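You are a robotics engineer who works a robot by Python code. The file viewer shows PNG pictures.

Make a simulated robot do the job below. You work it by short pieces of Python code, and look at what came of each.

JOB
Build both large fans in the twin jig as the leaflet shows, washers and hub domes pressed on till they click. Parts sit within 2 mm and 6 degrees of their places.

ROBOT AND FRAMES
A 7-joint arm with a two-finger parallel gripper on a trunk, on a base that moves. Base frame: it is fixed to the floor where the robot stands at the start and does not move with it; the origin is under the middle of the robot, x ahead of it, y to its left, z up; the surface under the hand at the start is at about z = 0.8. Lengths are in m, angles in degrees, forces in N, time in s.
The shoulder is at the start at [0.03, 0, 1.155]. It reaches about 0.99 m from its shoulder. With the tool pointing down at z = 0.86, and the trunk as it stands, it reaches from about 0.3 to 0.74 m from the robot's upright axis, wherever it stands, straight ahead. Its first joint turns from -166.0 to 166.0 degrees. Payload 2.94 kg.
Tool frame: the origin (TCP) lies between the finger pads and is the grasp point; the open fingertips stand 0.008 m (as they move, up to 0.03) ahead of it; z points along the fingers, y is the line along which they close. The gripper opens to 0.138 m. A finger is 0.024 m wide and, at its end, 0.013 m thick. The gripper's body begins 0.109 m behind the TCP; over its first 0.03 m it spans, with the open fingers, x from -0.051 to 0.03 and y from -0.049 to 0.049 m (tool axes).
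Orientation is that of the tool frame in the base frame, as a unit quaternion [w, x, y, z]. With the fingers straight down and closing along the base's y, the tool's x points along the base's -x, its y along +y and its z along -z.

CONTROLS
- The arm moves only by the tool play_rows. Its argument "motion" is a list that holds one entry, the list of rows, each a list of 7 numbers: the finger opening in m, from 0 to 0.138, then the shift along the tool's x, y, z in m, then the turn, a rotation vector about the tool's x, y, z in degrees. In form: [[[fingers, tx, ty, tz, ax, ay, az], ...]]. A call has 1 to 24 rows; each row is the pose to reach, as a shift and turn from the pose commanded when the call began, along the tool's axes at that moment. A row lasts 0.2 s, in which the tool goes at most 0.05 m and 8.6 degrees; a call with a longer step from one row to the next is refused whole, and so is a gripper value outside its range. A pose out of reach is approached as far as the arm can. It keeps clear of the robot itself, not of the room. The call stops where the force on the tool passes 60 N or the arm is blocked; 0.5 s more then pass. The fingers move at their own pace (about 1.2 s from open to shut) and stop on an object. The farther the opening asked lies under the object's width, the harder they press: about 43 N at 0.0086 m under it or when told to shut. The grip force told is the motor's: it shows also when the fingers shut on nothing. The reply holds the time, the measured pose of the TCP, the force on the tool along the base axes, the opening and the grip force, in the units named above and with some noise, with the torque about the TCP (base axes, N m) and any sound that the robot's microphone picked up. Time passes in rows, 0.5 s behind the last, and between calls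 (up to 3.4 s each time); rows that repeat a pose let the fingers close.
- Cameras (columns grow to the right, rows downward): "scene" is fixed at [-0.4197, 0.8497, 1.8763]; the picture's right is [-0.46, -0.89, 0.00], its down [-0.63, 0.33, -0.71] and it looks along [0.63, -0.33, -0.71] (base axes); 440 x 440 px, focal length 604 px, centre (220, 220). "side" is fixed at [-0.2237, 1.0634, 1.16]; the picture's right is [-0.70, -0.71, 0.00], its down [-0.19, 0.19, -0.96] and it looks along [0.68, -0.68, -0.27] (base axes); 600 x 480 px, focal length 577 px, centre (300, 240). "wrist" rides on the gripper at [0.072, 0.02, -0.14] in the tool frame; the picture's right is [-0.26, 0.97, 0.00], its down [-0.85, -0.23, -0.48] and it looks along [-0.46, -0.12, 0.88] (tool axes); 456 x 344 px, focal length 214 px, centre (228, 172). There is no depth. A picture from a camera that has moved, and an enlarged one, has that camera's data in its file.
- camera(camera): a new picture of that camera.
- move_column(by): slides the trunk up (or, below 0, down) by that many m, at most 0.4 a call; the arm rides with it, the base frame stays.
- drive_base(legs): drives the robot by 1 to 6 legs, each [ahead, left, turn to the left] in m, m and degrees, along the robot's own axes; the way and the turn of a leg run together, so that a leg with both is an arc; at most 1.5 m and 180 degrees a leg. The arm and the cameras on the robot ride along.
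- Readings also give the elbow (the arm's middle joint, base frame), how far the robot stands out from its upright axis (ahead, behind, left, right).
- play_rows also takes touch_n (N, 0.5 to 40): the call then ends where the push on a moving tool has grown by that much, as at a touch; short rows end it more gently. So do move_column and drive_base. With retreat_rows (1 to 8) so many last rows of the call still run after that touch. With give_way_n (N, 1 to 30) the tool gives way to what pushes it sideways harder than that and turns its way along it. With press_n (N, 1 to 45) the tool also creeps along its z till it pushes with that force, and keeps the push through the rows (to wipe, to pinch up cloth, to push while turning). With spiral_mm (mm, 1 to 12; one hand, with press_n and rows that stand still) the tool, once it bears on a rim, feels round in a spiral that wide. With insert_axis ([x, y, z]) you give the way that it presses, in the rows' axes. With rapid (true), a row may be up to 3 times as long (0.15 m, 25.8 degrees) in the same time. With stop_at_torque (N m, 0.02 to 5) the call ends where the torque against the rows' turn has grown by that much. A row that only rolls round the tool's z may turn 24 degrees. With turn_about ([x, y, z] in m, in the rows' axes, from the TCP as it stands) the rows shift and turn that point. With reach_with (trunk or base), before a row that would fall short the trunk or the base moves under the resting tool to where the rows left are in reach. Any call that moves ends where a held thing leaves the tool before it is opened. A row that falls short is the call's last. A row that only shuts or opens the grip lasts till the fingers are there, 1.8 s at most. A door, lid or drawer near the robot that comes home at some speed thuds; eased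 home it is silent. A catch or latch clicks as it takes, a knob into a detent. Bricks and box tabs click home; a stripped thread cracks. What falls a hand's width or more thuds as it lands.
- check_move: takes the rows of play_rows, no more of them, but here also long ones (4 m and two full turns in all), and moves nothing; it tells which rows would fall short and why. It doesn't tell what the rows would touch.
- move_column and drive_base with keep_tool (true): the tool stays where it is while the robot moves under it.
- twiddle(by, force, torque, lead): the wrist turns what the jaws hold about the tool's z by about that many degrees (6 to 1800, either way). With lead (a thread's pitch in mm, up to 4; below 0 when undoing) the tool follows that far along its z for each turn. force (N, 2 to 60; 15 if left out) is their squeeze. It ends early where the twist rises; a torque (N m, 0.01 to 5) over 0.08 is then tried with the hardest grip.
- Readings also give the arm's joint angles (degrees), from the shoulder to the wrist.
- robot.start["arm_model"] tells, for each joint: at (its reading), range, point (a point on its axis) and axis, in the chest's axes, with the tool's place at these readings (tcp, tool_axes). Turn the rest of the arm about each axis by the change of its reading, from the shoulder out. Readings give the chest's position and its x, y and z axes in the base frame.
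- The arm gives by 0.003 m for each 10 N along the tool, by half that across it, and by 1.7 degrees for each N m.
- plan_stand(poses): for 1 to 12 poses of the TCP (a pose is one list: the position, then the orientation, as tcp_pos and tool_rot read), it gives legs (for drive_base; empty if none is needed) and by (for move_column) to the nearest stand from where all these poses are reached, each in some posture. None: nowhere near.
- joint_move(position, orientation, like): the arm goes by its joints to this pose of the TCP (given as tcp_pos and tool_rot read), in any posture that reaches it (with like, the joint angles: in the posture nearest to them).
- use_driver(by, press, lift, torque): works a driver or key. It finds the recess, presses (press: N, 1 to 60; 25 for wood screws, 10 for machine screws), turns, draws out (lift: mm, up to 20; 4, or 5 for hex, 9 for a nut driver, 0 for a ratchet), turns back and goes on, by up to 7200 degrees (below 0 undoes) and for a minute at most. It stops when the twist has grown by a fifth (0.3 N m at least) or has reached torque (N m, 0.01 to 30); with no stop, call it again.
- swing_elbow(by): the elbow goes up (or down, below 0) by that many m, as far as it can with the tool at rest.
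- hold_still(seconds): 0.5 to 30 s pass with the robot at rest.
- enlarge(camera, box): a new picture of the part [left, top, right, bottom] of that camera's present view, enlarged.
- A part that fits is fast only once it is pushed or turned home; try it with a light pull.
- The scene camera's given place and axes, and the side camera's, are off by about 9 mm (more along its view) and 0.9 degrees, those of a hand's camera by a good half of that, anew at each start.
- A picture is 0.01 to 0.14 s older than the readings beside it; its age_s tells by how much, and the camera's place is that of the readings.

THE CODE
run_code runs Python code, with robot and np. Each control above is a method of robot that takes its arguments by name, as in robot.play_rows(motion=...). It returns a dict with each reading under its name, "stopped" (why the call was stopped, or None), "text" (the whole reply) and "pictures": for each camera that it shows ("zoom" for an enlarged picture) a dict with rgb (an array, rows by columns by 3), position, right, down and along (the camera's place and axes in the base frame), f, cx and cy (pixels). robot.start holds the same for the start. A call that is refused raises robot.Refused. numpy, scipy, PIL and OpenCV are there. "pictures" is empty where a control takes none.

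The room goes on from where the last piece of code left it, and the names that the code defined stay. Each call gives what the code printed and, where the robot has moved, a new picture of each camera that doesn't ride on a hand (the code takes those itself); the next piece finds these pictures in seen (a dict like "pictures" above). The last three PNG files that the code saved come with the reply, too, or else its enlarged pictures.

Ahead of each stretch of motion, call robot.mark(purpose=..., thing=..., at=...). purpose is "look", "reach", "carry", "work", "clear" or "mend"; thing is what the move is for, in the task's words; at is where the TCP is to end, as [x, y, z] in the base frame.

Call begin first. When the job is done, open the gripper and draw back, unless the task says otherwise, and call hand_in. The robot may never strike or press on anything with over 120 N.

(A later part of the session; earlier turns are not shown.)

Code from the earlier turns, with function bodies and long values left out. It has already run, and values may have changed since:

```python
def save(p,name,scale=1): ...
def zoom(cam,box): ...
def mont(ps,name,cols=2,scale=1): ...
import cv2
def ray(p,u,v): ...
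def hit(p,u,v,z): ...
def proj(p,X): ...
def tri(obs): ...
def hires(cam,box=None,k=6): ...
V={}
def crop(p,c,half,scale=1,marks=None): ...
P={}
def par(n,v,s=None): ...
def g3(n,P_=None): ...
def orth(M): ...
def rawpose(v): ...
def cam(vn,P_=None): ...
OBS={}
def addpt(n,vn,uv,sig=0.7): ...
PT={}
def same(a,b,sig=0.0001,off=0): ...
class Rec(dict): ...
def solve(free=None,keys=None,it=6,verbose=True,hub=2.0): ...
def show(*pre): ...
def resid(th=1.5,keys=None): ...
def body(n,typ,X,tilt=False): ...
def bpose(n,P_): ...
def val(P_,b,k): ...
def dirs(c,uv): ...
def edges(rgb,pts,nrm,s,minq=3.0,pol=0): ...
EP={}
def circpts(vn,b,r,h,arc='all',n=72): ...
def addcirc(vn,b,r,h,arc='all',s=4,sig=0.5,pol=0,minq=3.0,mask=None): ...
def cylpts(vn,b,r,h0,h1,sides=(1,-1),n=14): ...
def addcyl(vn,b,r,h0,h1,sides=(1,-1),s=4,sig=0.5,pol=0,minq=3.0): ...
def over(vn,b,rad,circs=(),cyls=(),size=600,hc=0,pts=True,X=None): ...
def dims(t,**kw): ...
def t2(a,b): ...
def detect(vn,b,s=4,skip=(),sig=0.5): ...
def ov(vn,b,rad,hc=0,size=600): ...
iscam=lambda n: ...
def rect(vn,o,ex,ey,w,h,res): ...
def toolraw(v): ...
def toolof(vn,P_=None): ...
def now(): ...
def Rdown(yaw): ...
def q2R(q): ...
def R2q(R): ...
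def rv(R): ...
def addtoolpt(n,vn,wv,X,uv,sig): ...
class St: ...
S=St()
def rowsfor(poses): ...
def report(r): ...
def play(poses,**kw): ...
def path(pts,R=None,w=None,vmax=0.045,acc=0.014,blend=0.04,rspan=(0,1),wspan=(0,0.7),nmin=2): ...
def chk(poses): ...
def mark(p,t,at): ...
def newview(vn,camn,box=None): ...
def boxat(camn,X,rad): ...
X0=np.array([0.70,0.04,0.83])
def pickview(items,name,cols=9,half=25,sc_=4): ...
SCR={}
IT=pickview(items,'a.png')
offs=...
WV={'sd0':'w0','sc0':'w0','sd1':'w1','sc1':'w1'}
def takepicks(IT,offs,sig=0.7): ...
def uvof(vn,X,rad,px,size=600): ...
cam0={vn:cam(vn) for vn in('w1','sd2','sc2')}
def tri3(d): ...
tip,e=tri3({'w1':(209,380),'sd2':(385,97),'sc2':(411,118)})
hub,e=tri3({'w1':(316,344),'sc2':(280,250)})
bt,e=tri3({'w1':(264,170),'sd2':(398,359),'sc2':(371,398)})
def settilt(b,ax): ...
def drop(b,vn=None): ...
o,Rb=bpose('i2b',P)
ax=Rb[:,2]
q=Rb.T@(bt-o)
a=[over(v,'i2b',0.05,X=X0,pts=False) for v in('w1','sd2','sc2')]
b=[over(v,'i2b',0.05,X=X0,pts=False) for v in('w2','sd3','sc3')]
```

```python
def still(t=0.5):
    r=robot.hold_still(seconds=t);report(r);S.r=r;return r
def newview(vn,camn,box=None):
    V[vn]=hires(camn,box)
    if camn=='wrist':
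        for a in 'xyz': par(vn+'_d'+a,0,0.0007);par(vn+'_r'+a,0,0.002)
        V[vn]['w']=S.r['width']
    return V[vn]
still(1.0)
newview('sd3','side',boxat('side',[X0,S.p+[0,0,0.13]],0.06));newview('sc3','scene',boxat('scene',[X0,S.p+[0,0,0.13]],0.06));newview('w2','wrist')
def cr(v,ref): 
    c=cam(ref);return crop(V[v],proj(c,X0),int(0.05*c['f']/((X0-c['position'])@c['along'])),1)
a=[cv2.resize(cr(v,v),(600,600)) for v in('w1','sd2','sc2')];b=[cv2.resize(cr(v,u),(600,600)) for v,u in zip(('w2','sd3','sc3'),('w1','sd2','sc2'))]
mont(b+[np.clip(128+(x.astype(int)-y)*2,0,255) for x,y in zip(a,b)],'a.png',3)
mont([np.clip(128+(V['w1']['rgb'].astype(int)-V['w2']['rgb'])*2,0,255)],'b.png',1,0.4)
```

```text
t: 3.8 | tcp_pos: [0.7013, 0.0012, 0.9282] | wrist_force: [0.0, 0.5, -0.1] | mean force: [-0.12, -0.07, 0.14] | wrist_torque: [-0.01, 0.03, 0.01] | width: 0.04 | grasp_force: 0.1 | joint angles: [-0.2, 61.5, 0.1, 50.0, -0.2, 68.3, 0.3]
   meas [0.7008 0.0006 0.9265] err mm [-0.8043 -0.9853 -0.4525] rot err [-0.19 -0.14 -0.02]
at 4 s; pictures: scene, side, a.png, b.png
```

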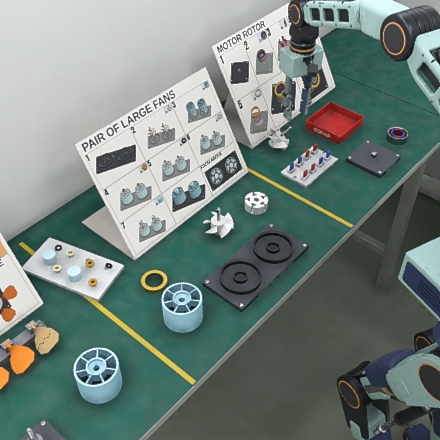

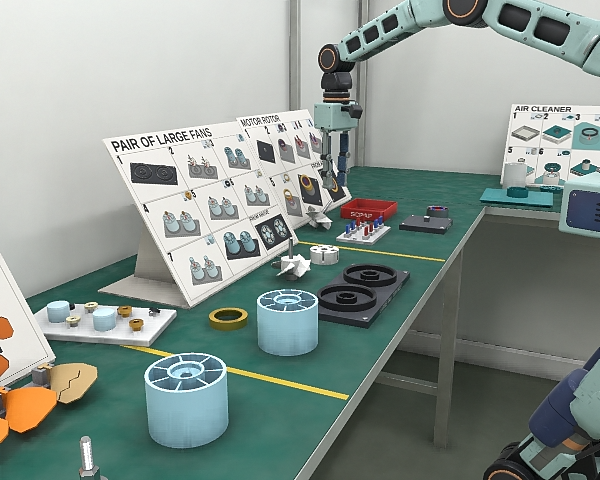

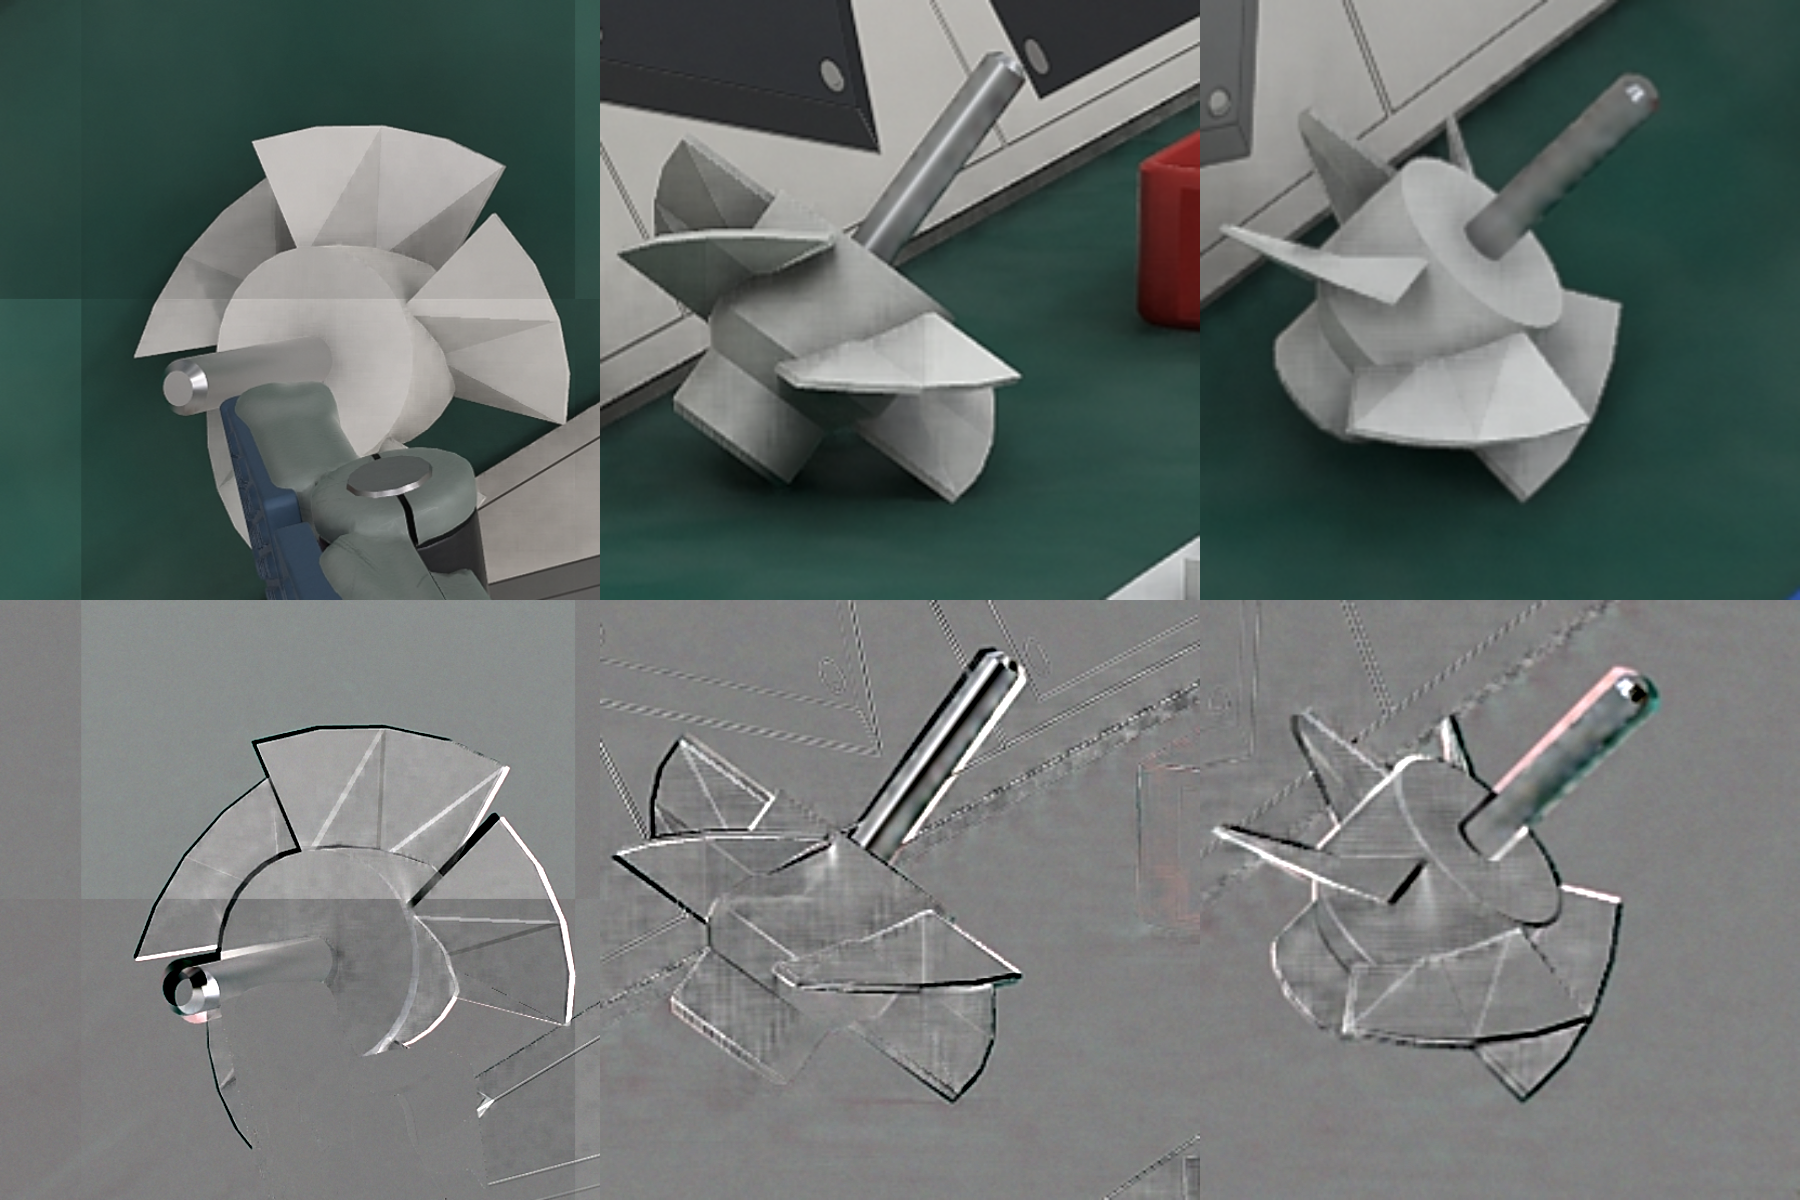

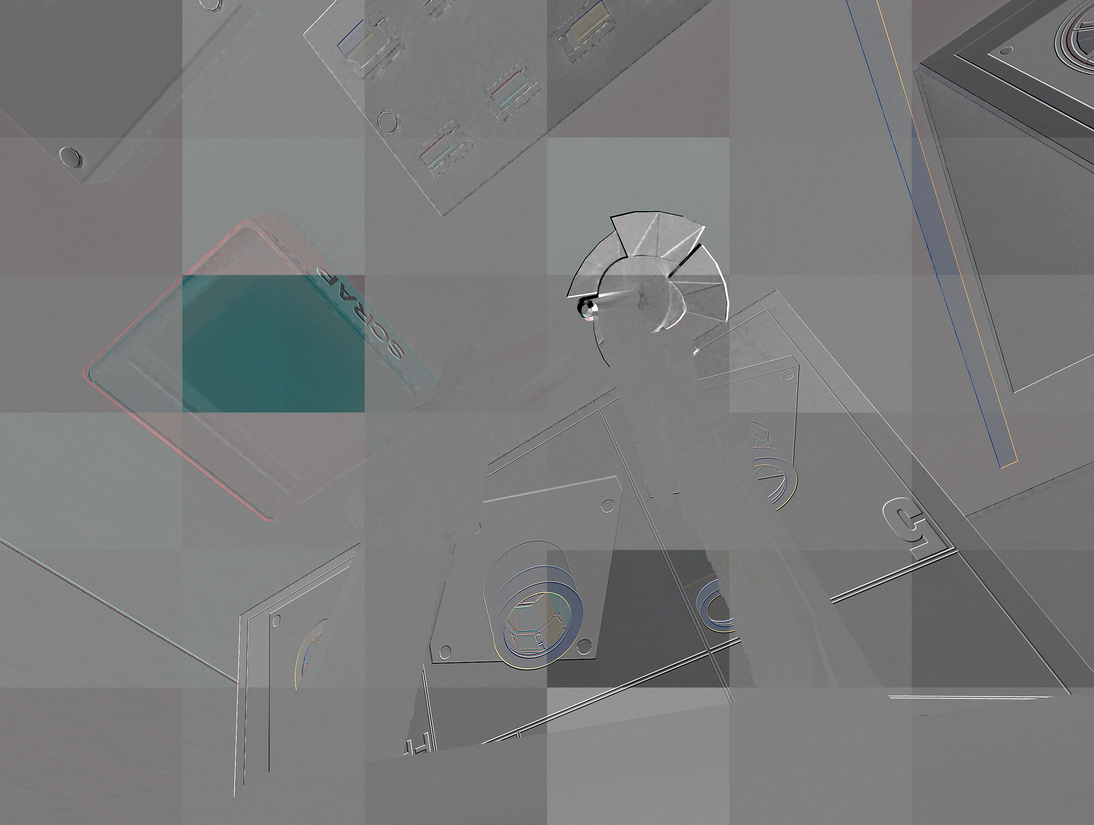

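```python
drop('i2b')
for (n,vn,uv),o_ in zip(IT,offs): PT[n,vn]=np.array(uv)+np.array(o_)/4
def track(v0,uv0,v1,uv1,h=16,s=8,A=None):
    g=lambda v:V[v]['rgb']
    A=np.eye(2) if A is None else A
    M=np.c_[A,np.array(uv0)-0.5-A@[h,h]];T=cv2.warpAffine(g(v0),M,(2*h+1,)*2,flags=cv2.INTER_CUBIC|cv2.WARP_INVERSE_MAP)
    M=np.c_[np.eye(2),np.array(uv1)-0.5-[h+s,h+s]];I=cv2.warpAffine(g(v1),M,(2*(h+s)+1,)*2,flags=cv2.INTER_CUBIC|cv2.WARP_INVERSE_MAP)
    R=cv2.matchTemplate(I,T,cv2.TM_CCOEFF_NORMED);y,x=np.unravel_index(R.argmax(),R.shape)
    if min(x,y)==0 or max(x,y)==2*s: return None,0
    f=lambda a,b,c:0.5*(a-c)/(a-2*b+c)
    return np.array(uv1)+[x-s+f(*R[y,x-1:x+2]),y-s+f(*R[y-1:y+2,x])],R[y,x]
for n in('m2','l2L','l2R','m3','t5','t6','l1BR'):
    uv,q=track('w1',PT[n,'w1'],'w2',PT[n,'w1']);addpt(n,'w2',uv)
for n in SCR:
    for a,b in(('sd1','sd3'),('sc1','sc3')):
        uv,q=track(a,PT[n,a],b,PT[n,a],h=9);addtoolpt(n,b,'w2',n,uv,0.5)
solve(free=lambda n:n.startswith('w2'))
def uvcr(ref,px):
    c=cam(ref);u=proj(c,X0);half=int(0.05*c['f']/((X0-c['position'])@c['along']));return (int(u[0]-half)+px[0]*2*half/600,int(u[1]-half)+px[1]*2*half/600)
ob=[('w2',uvcr('w1',(178,388))),('sd3',uvcr('sd2',(413,59))),('sc3',uvcr('sc2',(443,86)))]
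tip,e=tri([(cam(v),*u) for v,u in ob]);print(tip,e)
hub,e=tri([(cam('w2'),*uvcr('w1',(312,347))),(cam('sc3'),*uvcr('sc2',(281,242)))]);print(hub,e)
body('i2b','I',tip,True);settilt('i2b',(tip-hub)/np.linalg.norm(tip-hub))
for v,u in ob: addpt('i2b',v,u)
for s in (5,3,2):
    detect('w2','i2b',s,skip=[('rf','hb')]);detect('sc3','i2b',s);detect('sd3','i2b',s,skip=[('rf','hb'),('rh','hh')])
    addcyl('sd3','i2b','rf',-0.078,-0.070,s=s)
    solve(free=lambda n:n.startswith(('i2b','w2')),it=15)
show('i2b','w2');resid(1,[k for k in OBS if k[1]=='i2b']);o,Rb=bpose('i2b',P);ax=Rb[:,2];print(ax,np.degrees(np.arccos(ax[2])),np.degrees(np.arctan2(ax[1],ax[0])))
mont([ov(v,'i2b',0.05,-0.04) for v in('w2','sd3','sc3')],'a.png',3)
```

```text
rms 0.273147717832728 n 6 step 7.552292063298254e-07
[0.6965 0.0173 0.8683] [0.00012863872869035693, 0.0002907982360412342, 0.0004003454420963873]
[0.7062 0.04   0.838 ] [0.0006172759386721355, 0.0006172759386720064]
rms 1.154029919734768 n 11 step 5.423527099762666e-05
rms 1.0099146495816358 n 11 step 3.745895209607685e-05
rms 0.8678381232348512 n 11 step 1.442274315124424e-06
i2b_x=696.49(0.08)  i2b_y=17.11(0.09)  i2b_z=868.35(0.10)  i2b_tx=607.55(2.43)  i2b_ty=-296.19(1.80)
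w2_dx=0.72(0.10)  w2_rx=1.15(0.33)  w2_dy=0.56(0.10)  w2_ry=0.39(0.38)  w2_dz=0.44(0.06)  w2_rz=0.07(0.26)
('c', 'i2b', 'rh', 'hh', 'w2') 41 (0.32, 1.22)
('y', 'i2b', 'rs', (-0.03, -0.004), 'w2') 14 (-0.73, 2.21)
[-0.2741 -0.5623  0.7801] 38.72627849699416 -115.98959585786783
at 4 s; pictures: a.png
```

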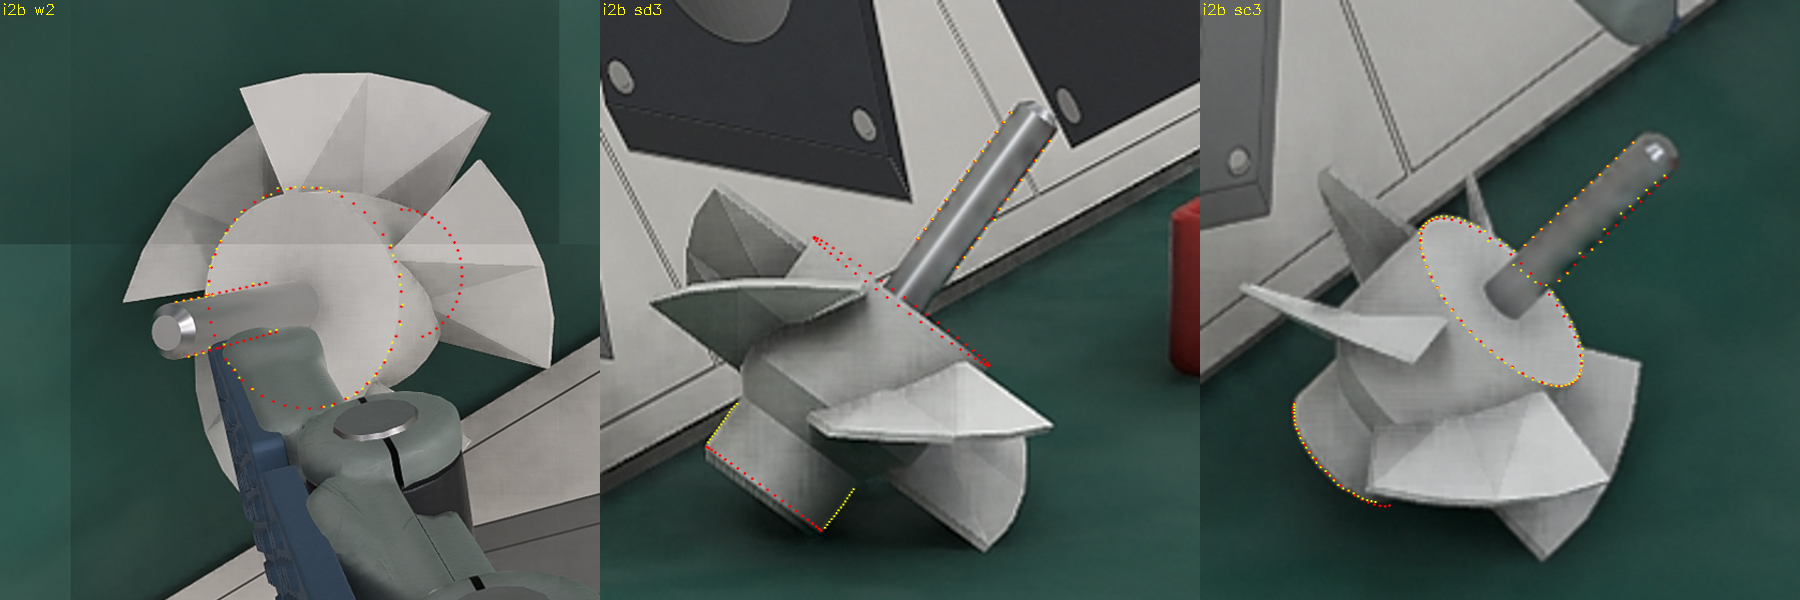

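```python
Rg=Rb@Rdown(0);G=o+ax*0.003
mark('reach','impeller for the right fan',G)
ps=path([o+ax*0.04],Rg,0.04,acc=0.004,vmax=0.008);print(len(ps))
play(ps+[ps[-1]])
newview('sd4','side',boxat('side',[X0,S.p+ax*0.14],0.06));newview('sc4','scene',boxat('scene',[X0,S.p+ax*0.14],0.06));newview('w3','wrist')
WV.update(sd4='w3',sc4='w3')
save(V['w3'],'a.png',0.5)
mont([ov(v,'i2b',0.05,-0.04) for v in('w3','sd4','sc4')],'b.png',3)
def visible(vn,names,m=30):
    c=cam(vn);out=[]
    for n in names:
        X=g3(n+'_');u=proj(c,X);H,W=c['rgb'].shape[:2]
        if (X-c['position'])@c['along']>0 and m<u[0]<W-m and m<u[1]<H-m and c['rgb'][int(u[1]),int(u[0])].any(): out.append((n,vn,u))
    return out
def screwitems(vns):
    out=[]
    for vn in vns:
        p,R=toolof(WV[vn]);out+=[(n,vn,proj(cam(vn),p+R@g3(n+'_'))) for n in SCR]
    return out
LM=['m1','m2','m3','m4','t1','t2','t3','t4','t5','t6','l2L','l2R','l1BR','l1BL','l1TL','l2TL','rA','rB','rC','rD','jFR','jNR','jNL']
IT=pickview(visible('w3',LM+['i1t'])+screwitems(['sd4','sc4']),'c.png')
```

```text
7
t: 5.6 | tcp_pos: [0.6853, -0.0063, 0.9006] | wrist_force: [-0.5, 0.9, 0.1] | wrist_torque: [-0.02, 0.0, -0.02] | width: 0.04 | grasp_force: 0.1 | joint angles: [31.0, 59.9, 26.6, 75.9, 23.0, 43.2, -34.5] | joints allow a turn about the tool's z of: [230.0, -180.0]
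   meas [ 0.6851 -0.0051  0.8996] err mm [-0.3825  0.2534  0.064 ] rot err [-0.1  -0.37 -0.18]
at 6 s; pictures: scene, side, a.png, b.png, c.png
```

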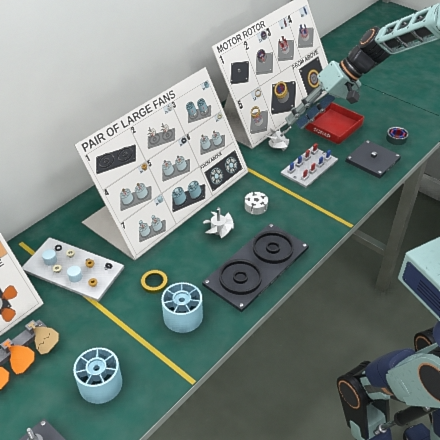

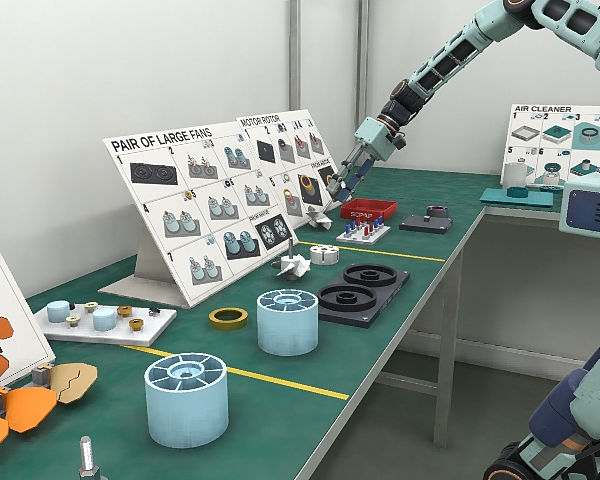

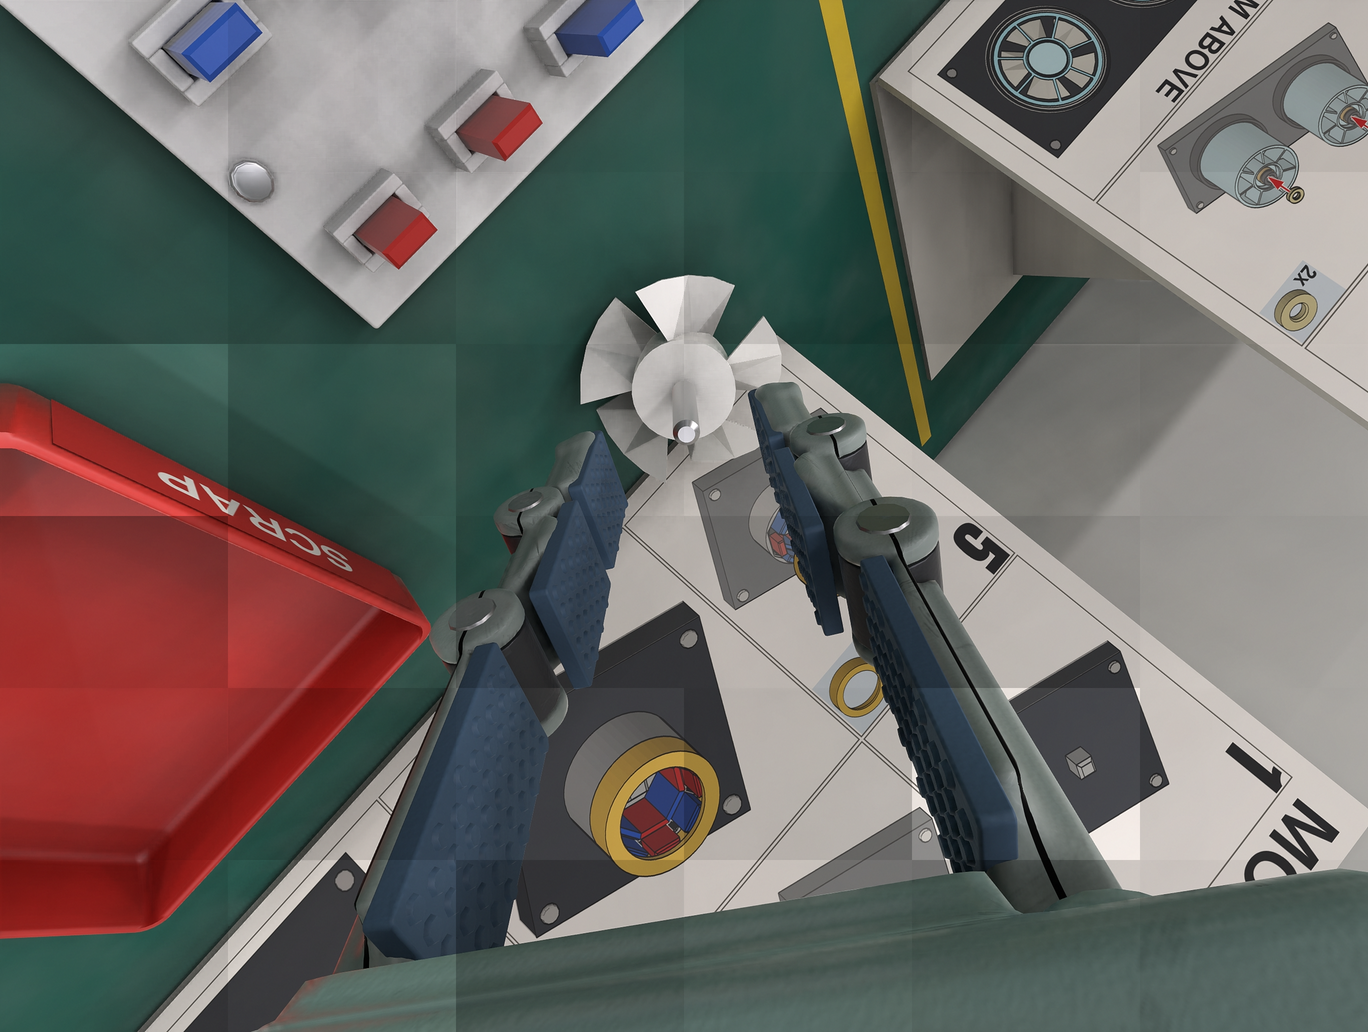

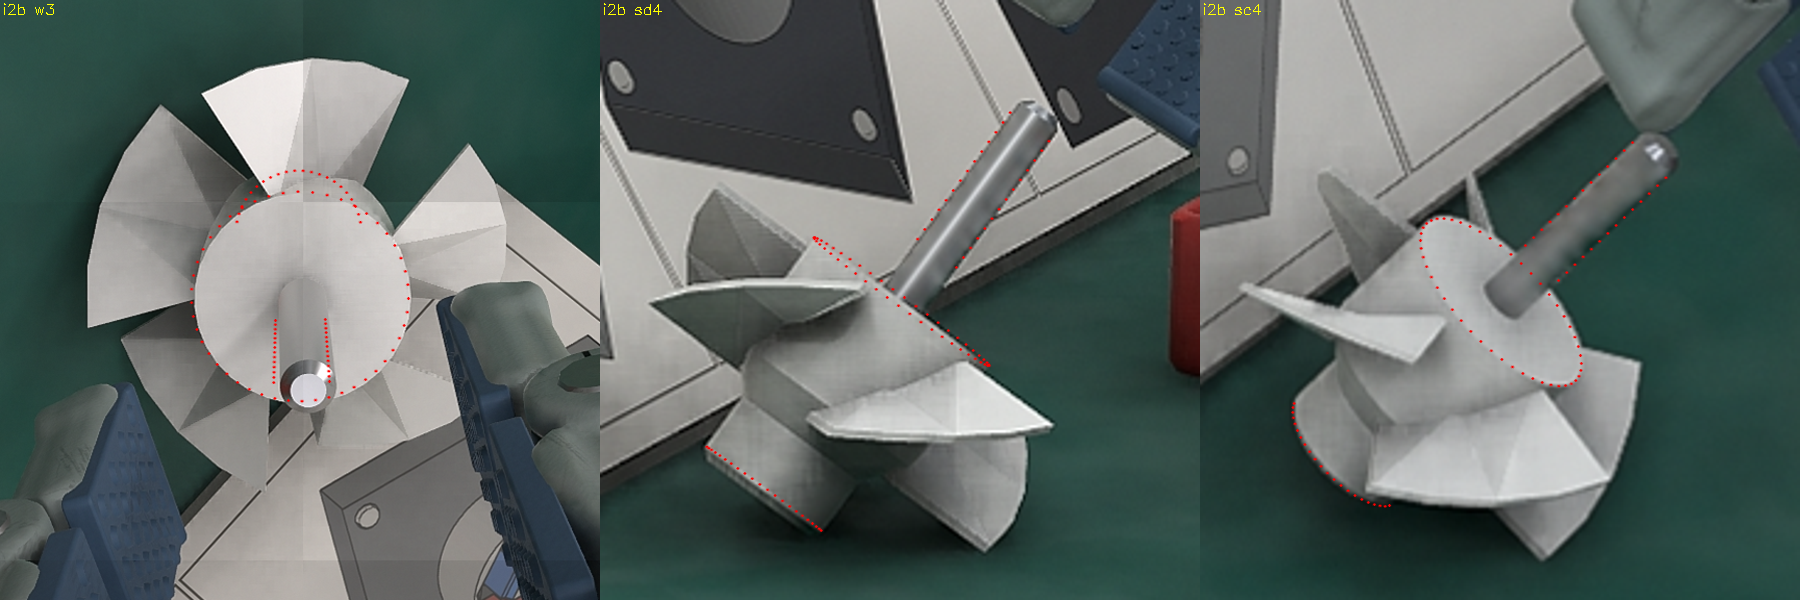

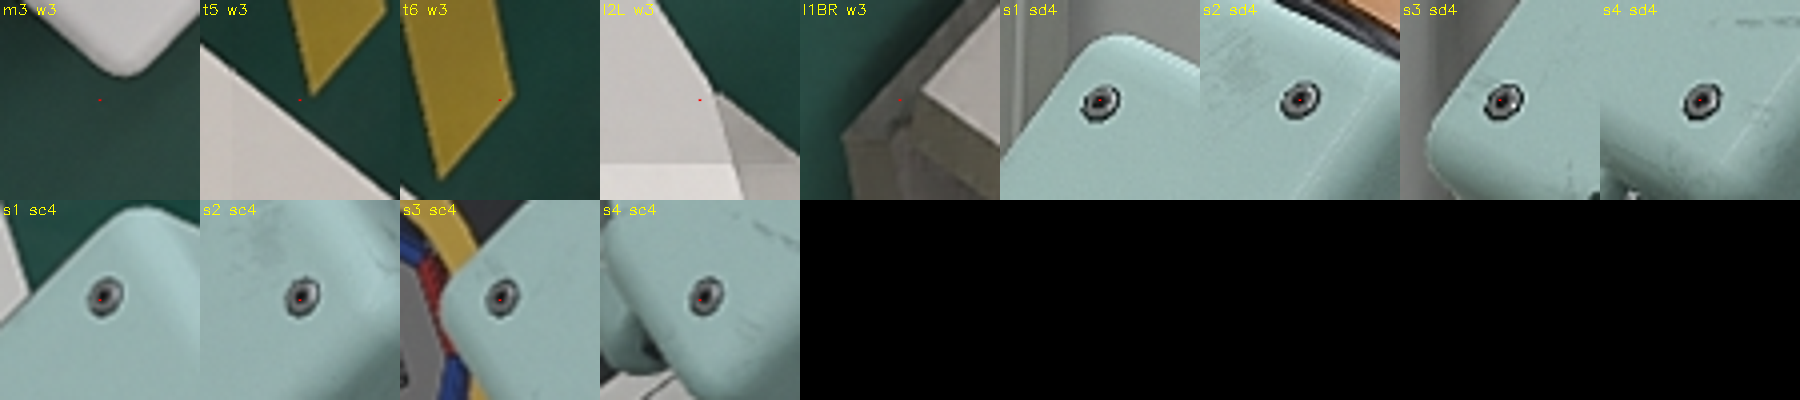

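```python
takepicks(IT,[None,(12,-2),(15,-3),(17,-9),(22,-9),(1,3),(1,1),(3,2),(2,2),(5,-4),(3,-4),(3,-3),(6,-4)])
solve(free=lambda n:n.startswith('w3'))
for s in (4,2):
    detect('w3','i2b',s,skip=[('rf','hb')]);detect('w2','i2b',s,skip=[('rf','hb')]);solve()
show('i2b','w0','w1','w2','w3','wrist','ZT','s1_','s4_');resid(1.2)
def rel(b,vn):
    p,R=toolof(vn);o,Rb=bpose(b,P);return R.T@(o-p),R.T@Rb[:,2]
print(rel('i2b','w3'))
def aim(vn,X,R=None):
    # commanded pose that should bring the tool to X,R (fitted frame), from the offset seen in view vn
    p,Rm=toolof(vn);Rc=S.R if R is None else S.R@Rm.T@R
    return S.p+(np.array(X)-p),Rc
o,Rb=bpose('i2b',P);ax=Rb[:,2]
G,Rg=aim('w3',o+ax*0.003,Rb@Rdown(0));print(S.R.T@(G-S.p),rv(S.R.T@Rg))
ps=path([G],Rg,0.03,acc=0.008,vmax=0.012,rspan=(0,0.5))
play(ps+[(G,Rg,0.0),(G,Rg,0.0)])
newview('w4','wrist',boxat('wrist',[o-ax*0.03],0.05))
mont([ov('w4','i2b',0.06,-0.03,800)],'a.png',1)
```

```text
rms 0.2767523967494804 n 6 step 1.8183328896334252e-06
rms 0.4749940702239739 n 174 step 0.0007744488446746204
rms 0.42772526323449955 n 174 step 5.2743409926259224e-05
i2b_x=696.08(0.67)  i2b_y=17.26(0.62)  i2b_z=868.61(0.72)  i2b_tx=589.83(1.98)  i2b_ty=-314.48(2.08)
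w0_dx=-0.94(0.51)  w0_rx=-0.74(1.03)  w0_dy=-0.33(0.48)  w0_ry=-1.09(1.00)  w0_dz=-0.62(0.49)  w0_rz=-0.14(1.08)
w1_dx=0.33(0.40)  w1_rx=0.92(1.00)  w1_dy=0.58(0.40)  w1_ry=-0.15(0.97)  w1_dz=0.46(0.38)  w1_rz=0.10(1.04)
w2_dx=0.35(0.39)  w2_rx=0.97(1.00)  w2_dy=0.57(0.39)  w2_ry=0.10(0.97)  w2_dz=0.41(0.38)  w2_rz=0.02(1.04)
w3_dx=0.18(0.41)  w3_rx=-0.80(1.12)  w3_dy=-0.76(0.44)  w3_ry=0.46(1.27)  w3_dz=-0.18(0.46)  w3_rz=0.24(1.21)
wrist_dx=-1.29(0.54)  wrist_rx=-17.59(1.29)  wrist_dy=0.44(0.51)  wrist_ry=6.65(1.45)  wrist_dz=5.06(0.67)  wrist_rz=6.23(1.75)  wrist_f=0.01(0.47)
ZT=799.24(0.81)
s1_x=-20.92(0.57)  s1_y=47.86(0.56)  s1_z=-164.85(0.63)
s4_x=21.10(0.55)  s4_y=47.84(0.56)  s4_z=-122.87(0.59)
('pt', 'l1BR', 'sc0') 2 [-1.1  1.4]
(array([0.0003, 0.001 , 0.04  ]), array([ 0.0104,  0.0142, -0.9998]))
[0.0001 0.0009 0.037 ] [ 0.8147 -0.5942 -0.3519]
t: 7.8 | tcp_pos: [0.6939, 0.0162, 0.8714] | wrist_force: [0.7, -0.3, -0.1] | mean force: [0.47, 0.24, 0.33] | wrist_torque: [-0.01, 0.01, 0.0] | width: 0.0079 | grasp_force: 42.8 | joint angles: [28.2, 63.1, 26.1, 74.5, 22.7, 40.1, -34.2] | joints allow a turn about the tool's z of: [230.0, -180.0]
   meas [0.6932 0.0158 0.8716] err mm [-2.2289 -0.3561  0.4489] rot err [0.05 0.16 0.17]
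at 8 s; pictures: scene, side, a.png
```

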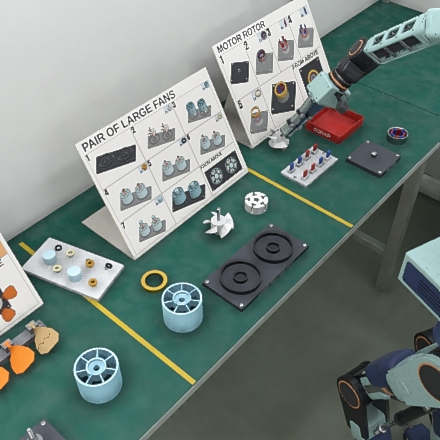

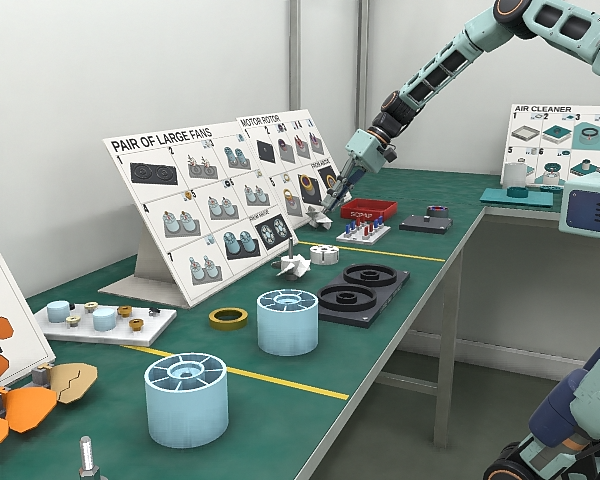

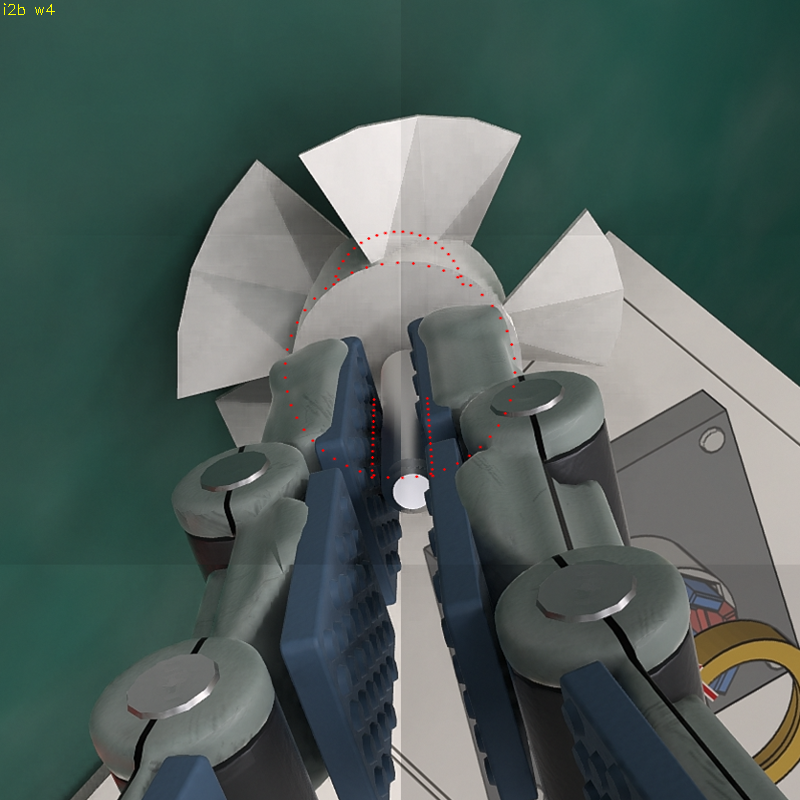

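```python
nR=g3('nR_');print(nR)
T=nR+[0,0,0.005+0.083]
mark('carry','impeller into the right nest',nR+[0,0,0.073])
ps=path([S.p+[-0.01,0,0.10],T+[0,0,0.07],T],Rdown(19),0.0,vmax=0.04,acc=0.009,rspan=(0.05,0.7));print(len(ps))
play(ps+[ps[-1]])
def look(k,X,rad=0.05,hand=True,wbox=None):
    w,sd_,sc_='w%d'%k,'sd%d'%k,'sc%d'%k
    Xs=[X]+([S.p-S.R[:,2]*0.14] if hand else [])
    newview(sd_,'side',boxat('side',Xs,rad));newview(sc_,'scene',boxat('scene',Xs,rad));newview(w,'wrist',wbox)
    WV[sd_]=w;WV[sc_]=w
    return w,sd_,sc_
vs=look(5,nR+[0,0,0.03],0.06)
def held(b,typ,vn,off,tilt=True):
    p,R=toolof(vn);body(b,typ,p+R@np.array(off),tilt)
    if tilt: settilt(b,-R[:,2])
held('i2c','I','w5',[0,0,0.004])
save(V['w5'],'a.png',0.5)
mont([ov(v,'i2c',0.05,-0.05) for v in vs]+[ov(v,'nR',0.06) for v in vs],'b.png',3)
IT=pickview(visible('w5',LM+['i1t'])+screwitems(vs[1:]),'c.png')
```

```text
[0.3761 0.2737 0.8213]
19
t: 12.0 | tcp_pos: [0.3739, 0.2738, 0.9094] | wrist_force: [-0.5, 0.1, -0.2] | wrist_torque: [-0.01, -0.04, -0.03] | width: 0.0079 | grasp_force: 42.8 | joint angles: [-29.9, 30.7, 10.4, 114.7, -9.3, 35.3, 27.6] | joints allow a turn about the tool's z of: [200.0, -240.0]
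   meas [0.3746 0.2744 0.9083] err mm [-1.4585  0.6599 -0.9915] rot err [ 0.06 -0.15 -0.17]
at 12 s; pictures: scene, side, a.png, b.png, c.png
```

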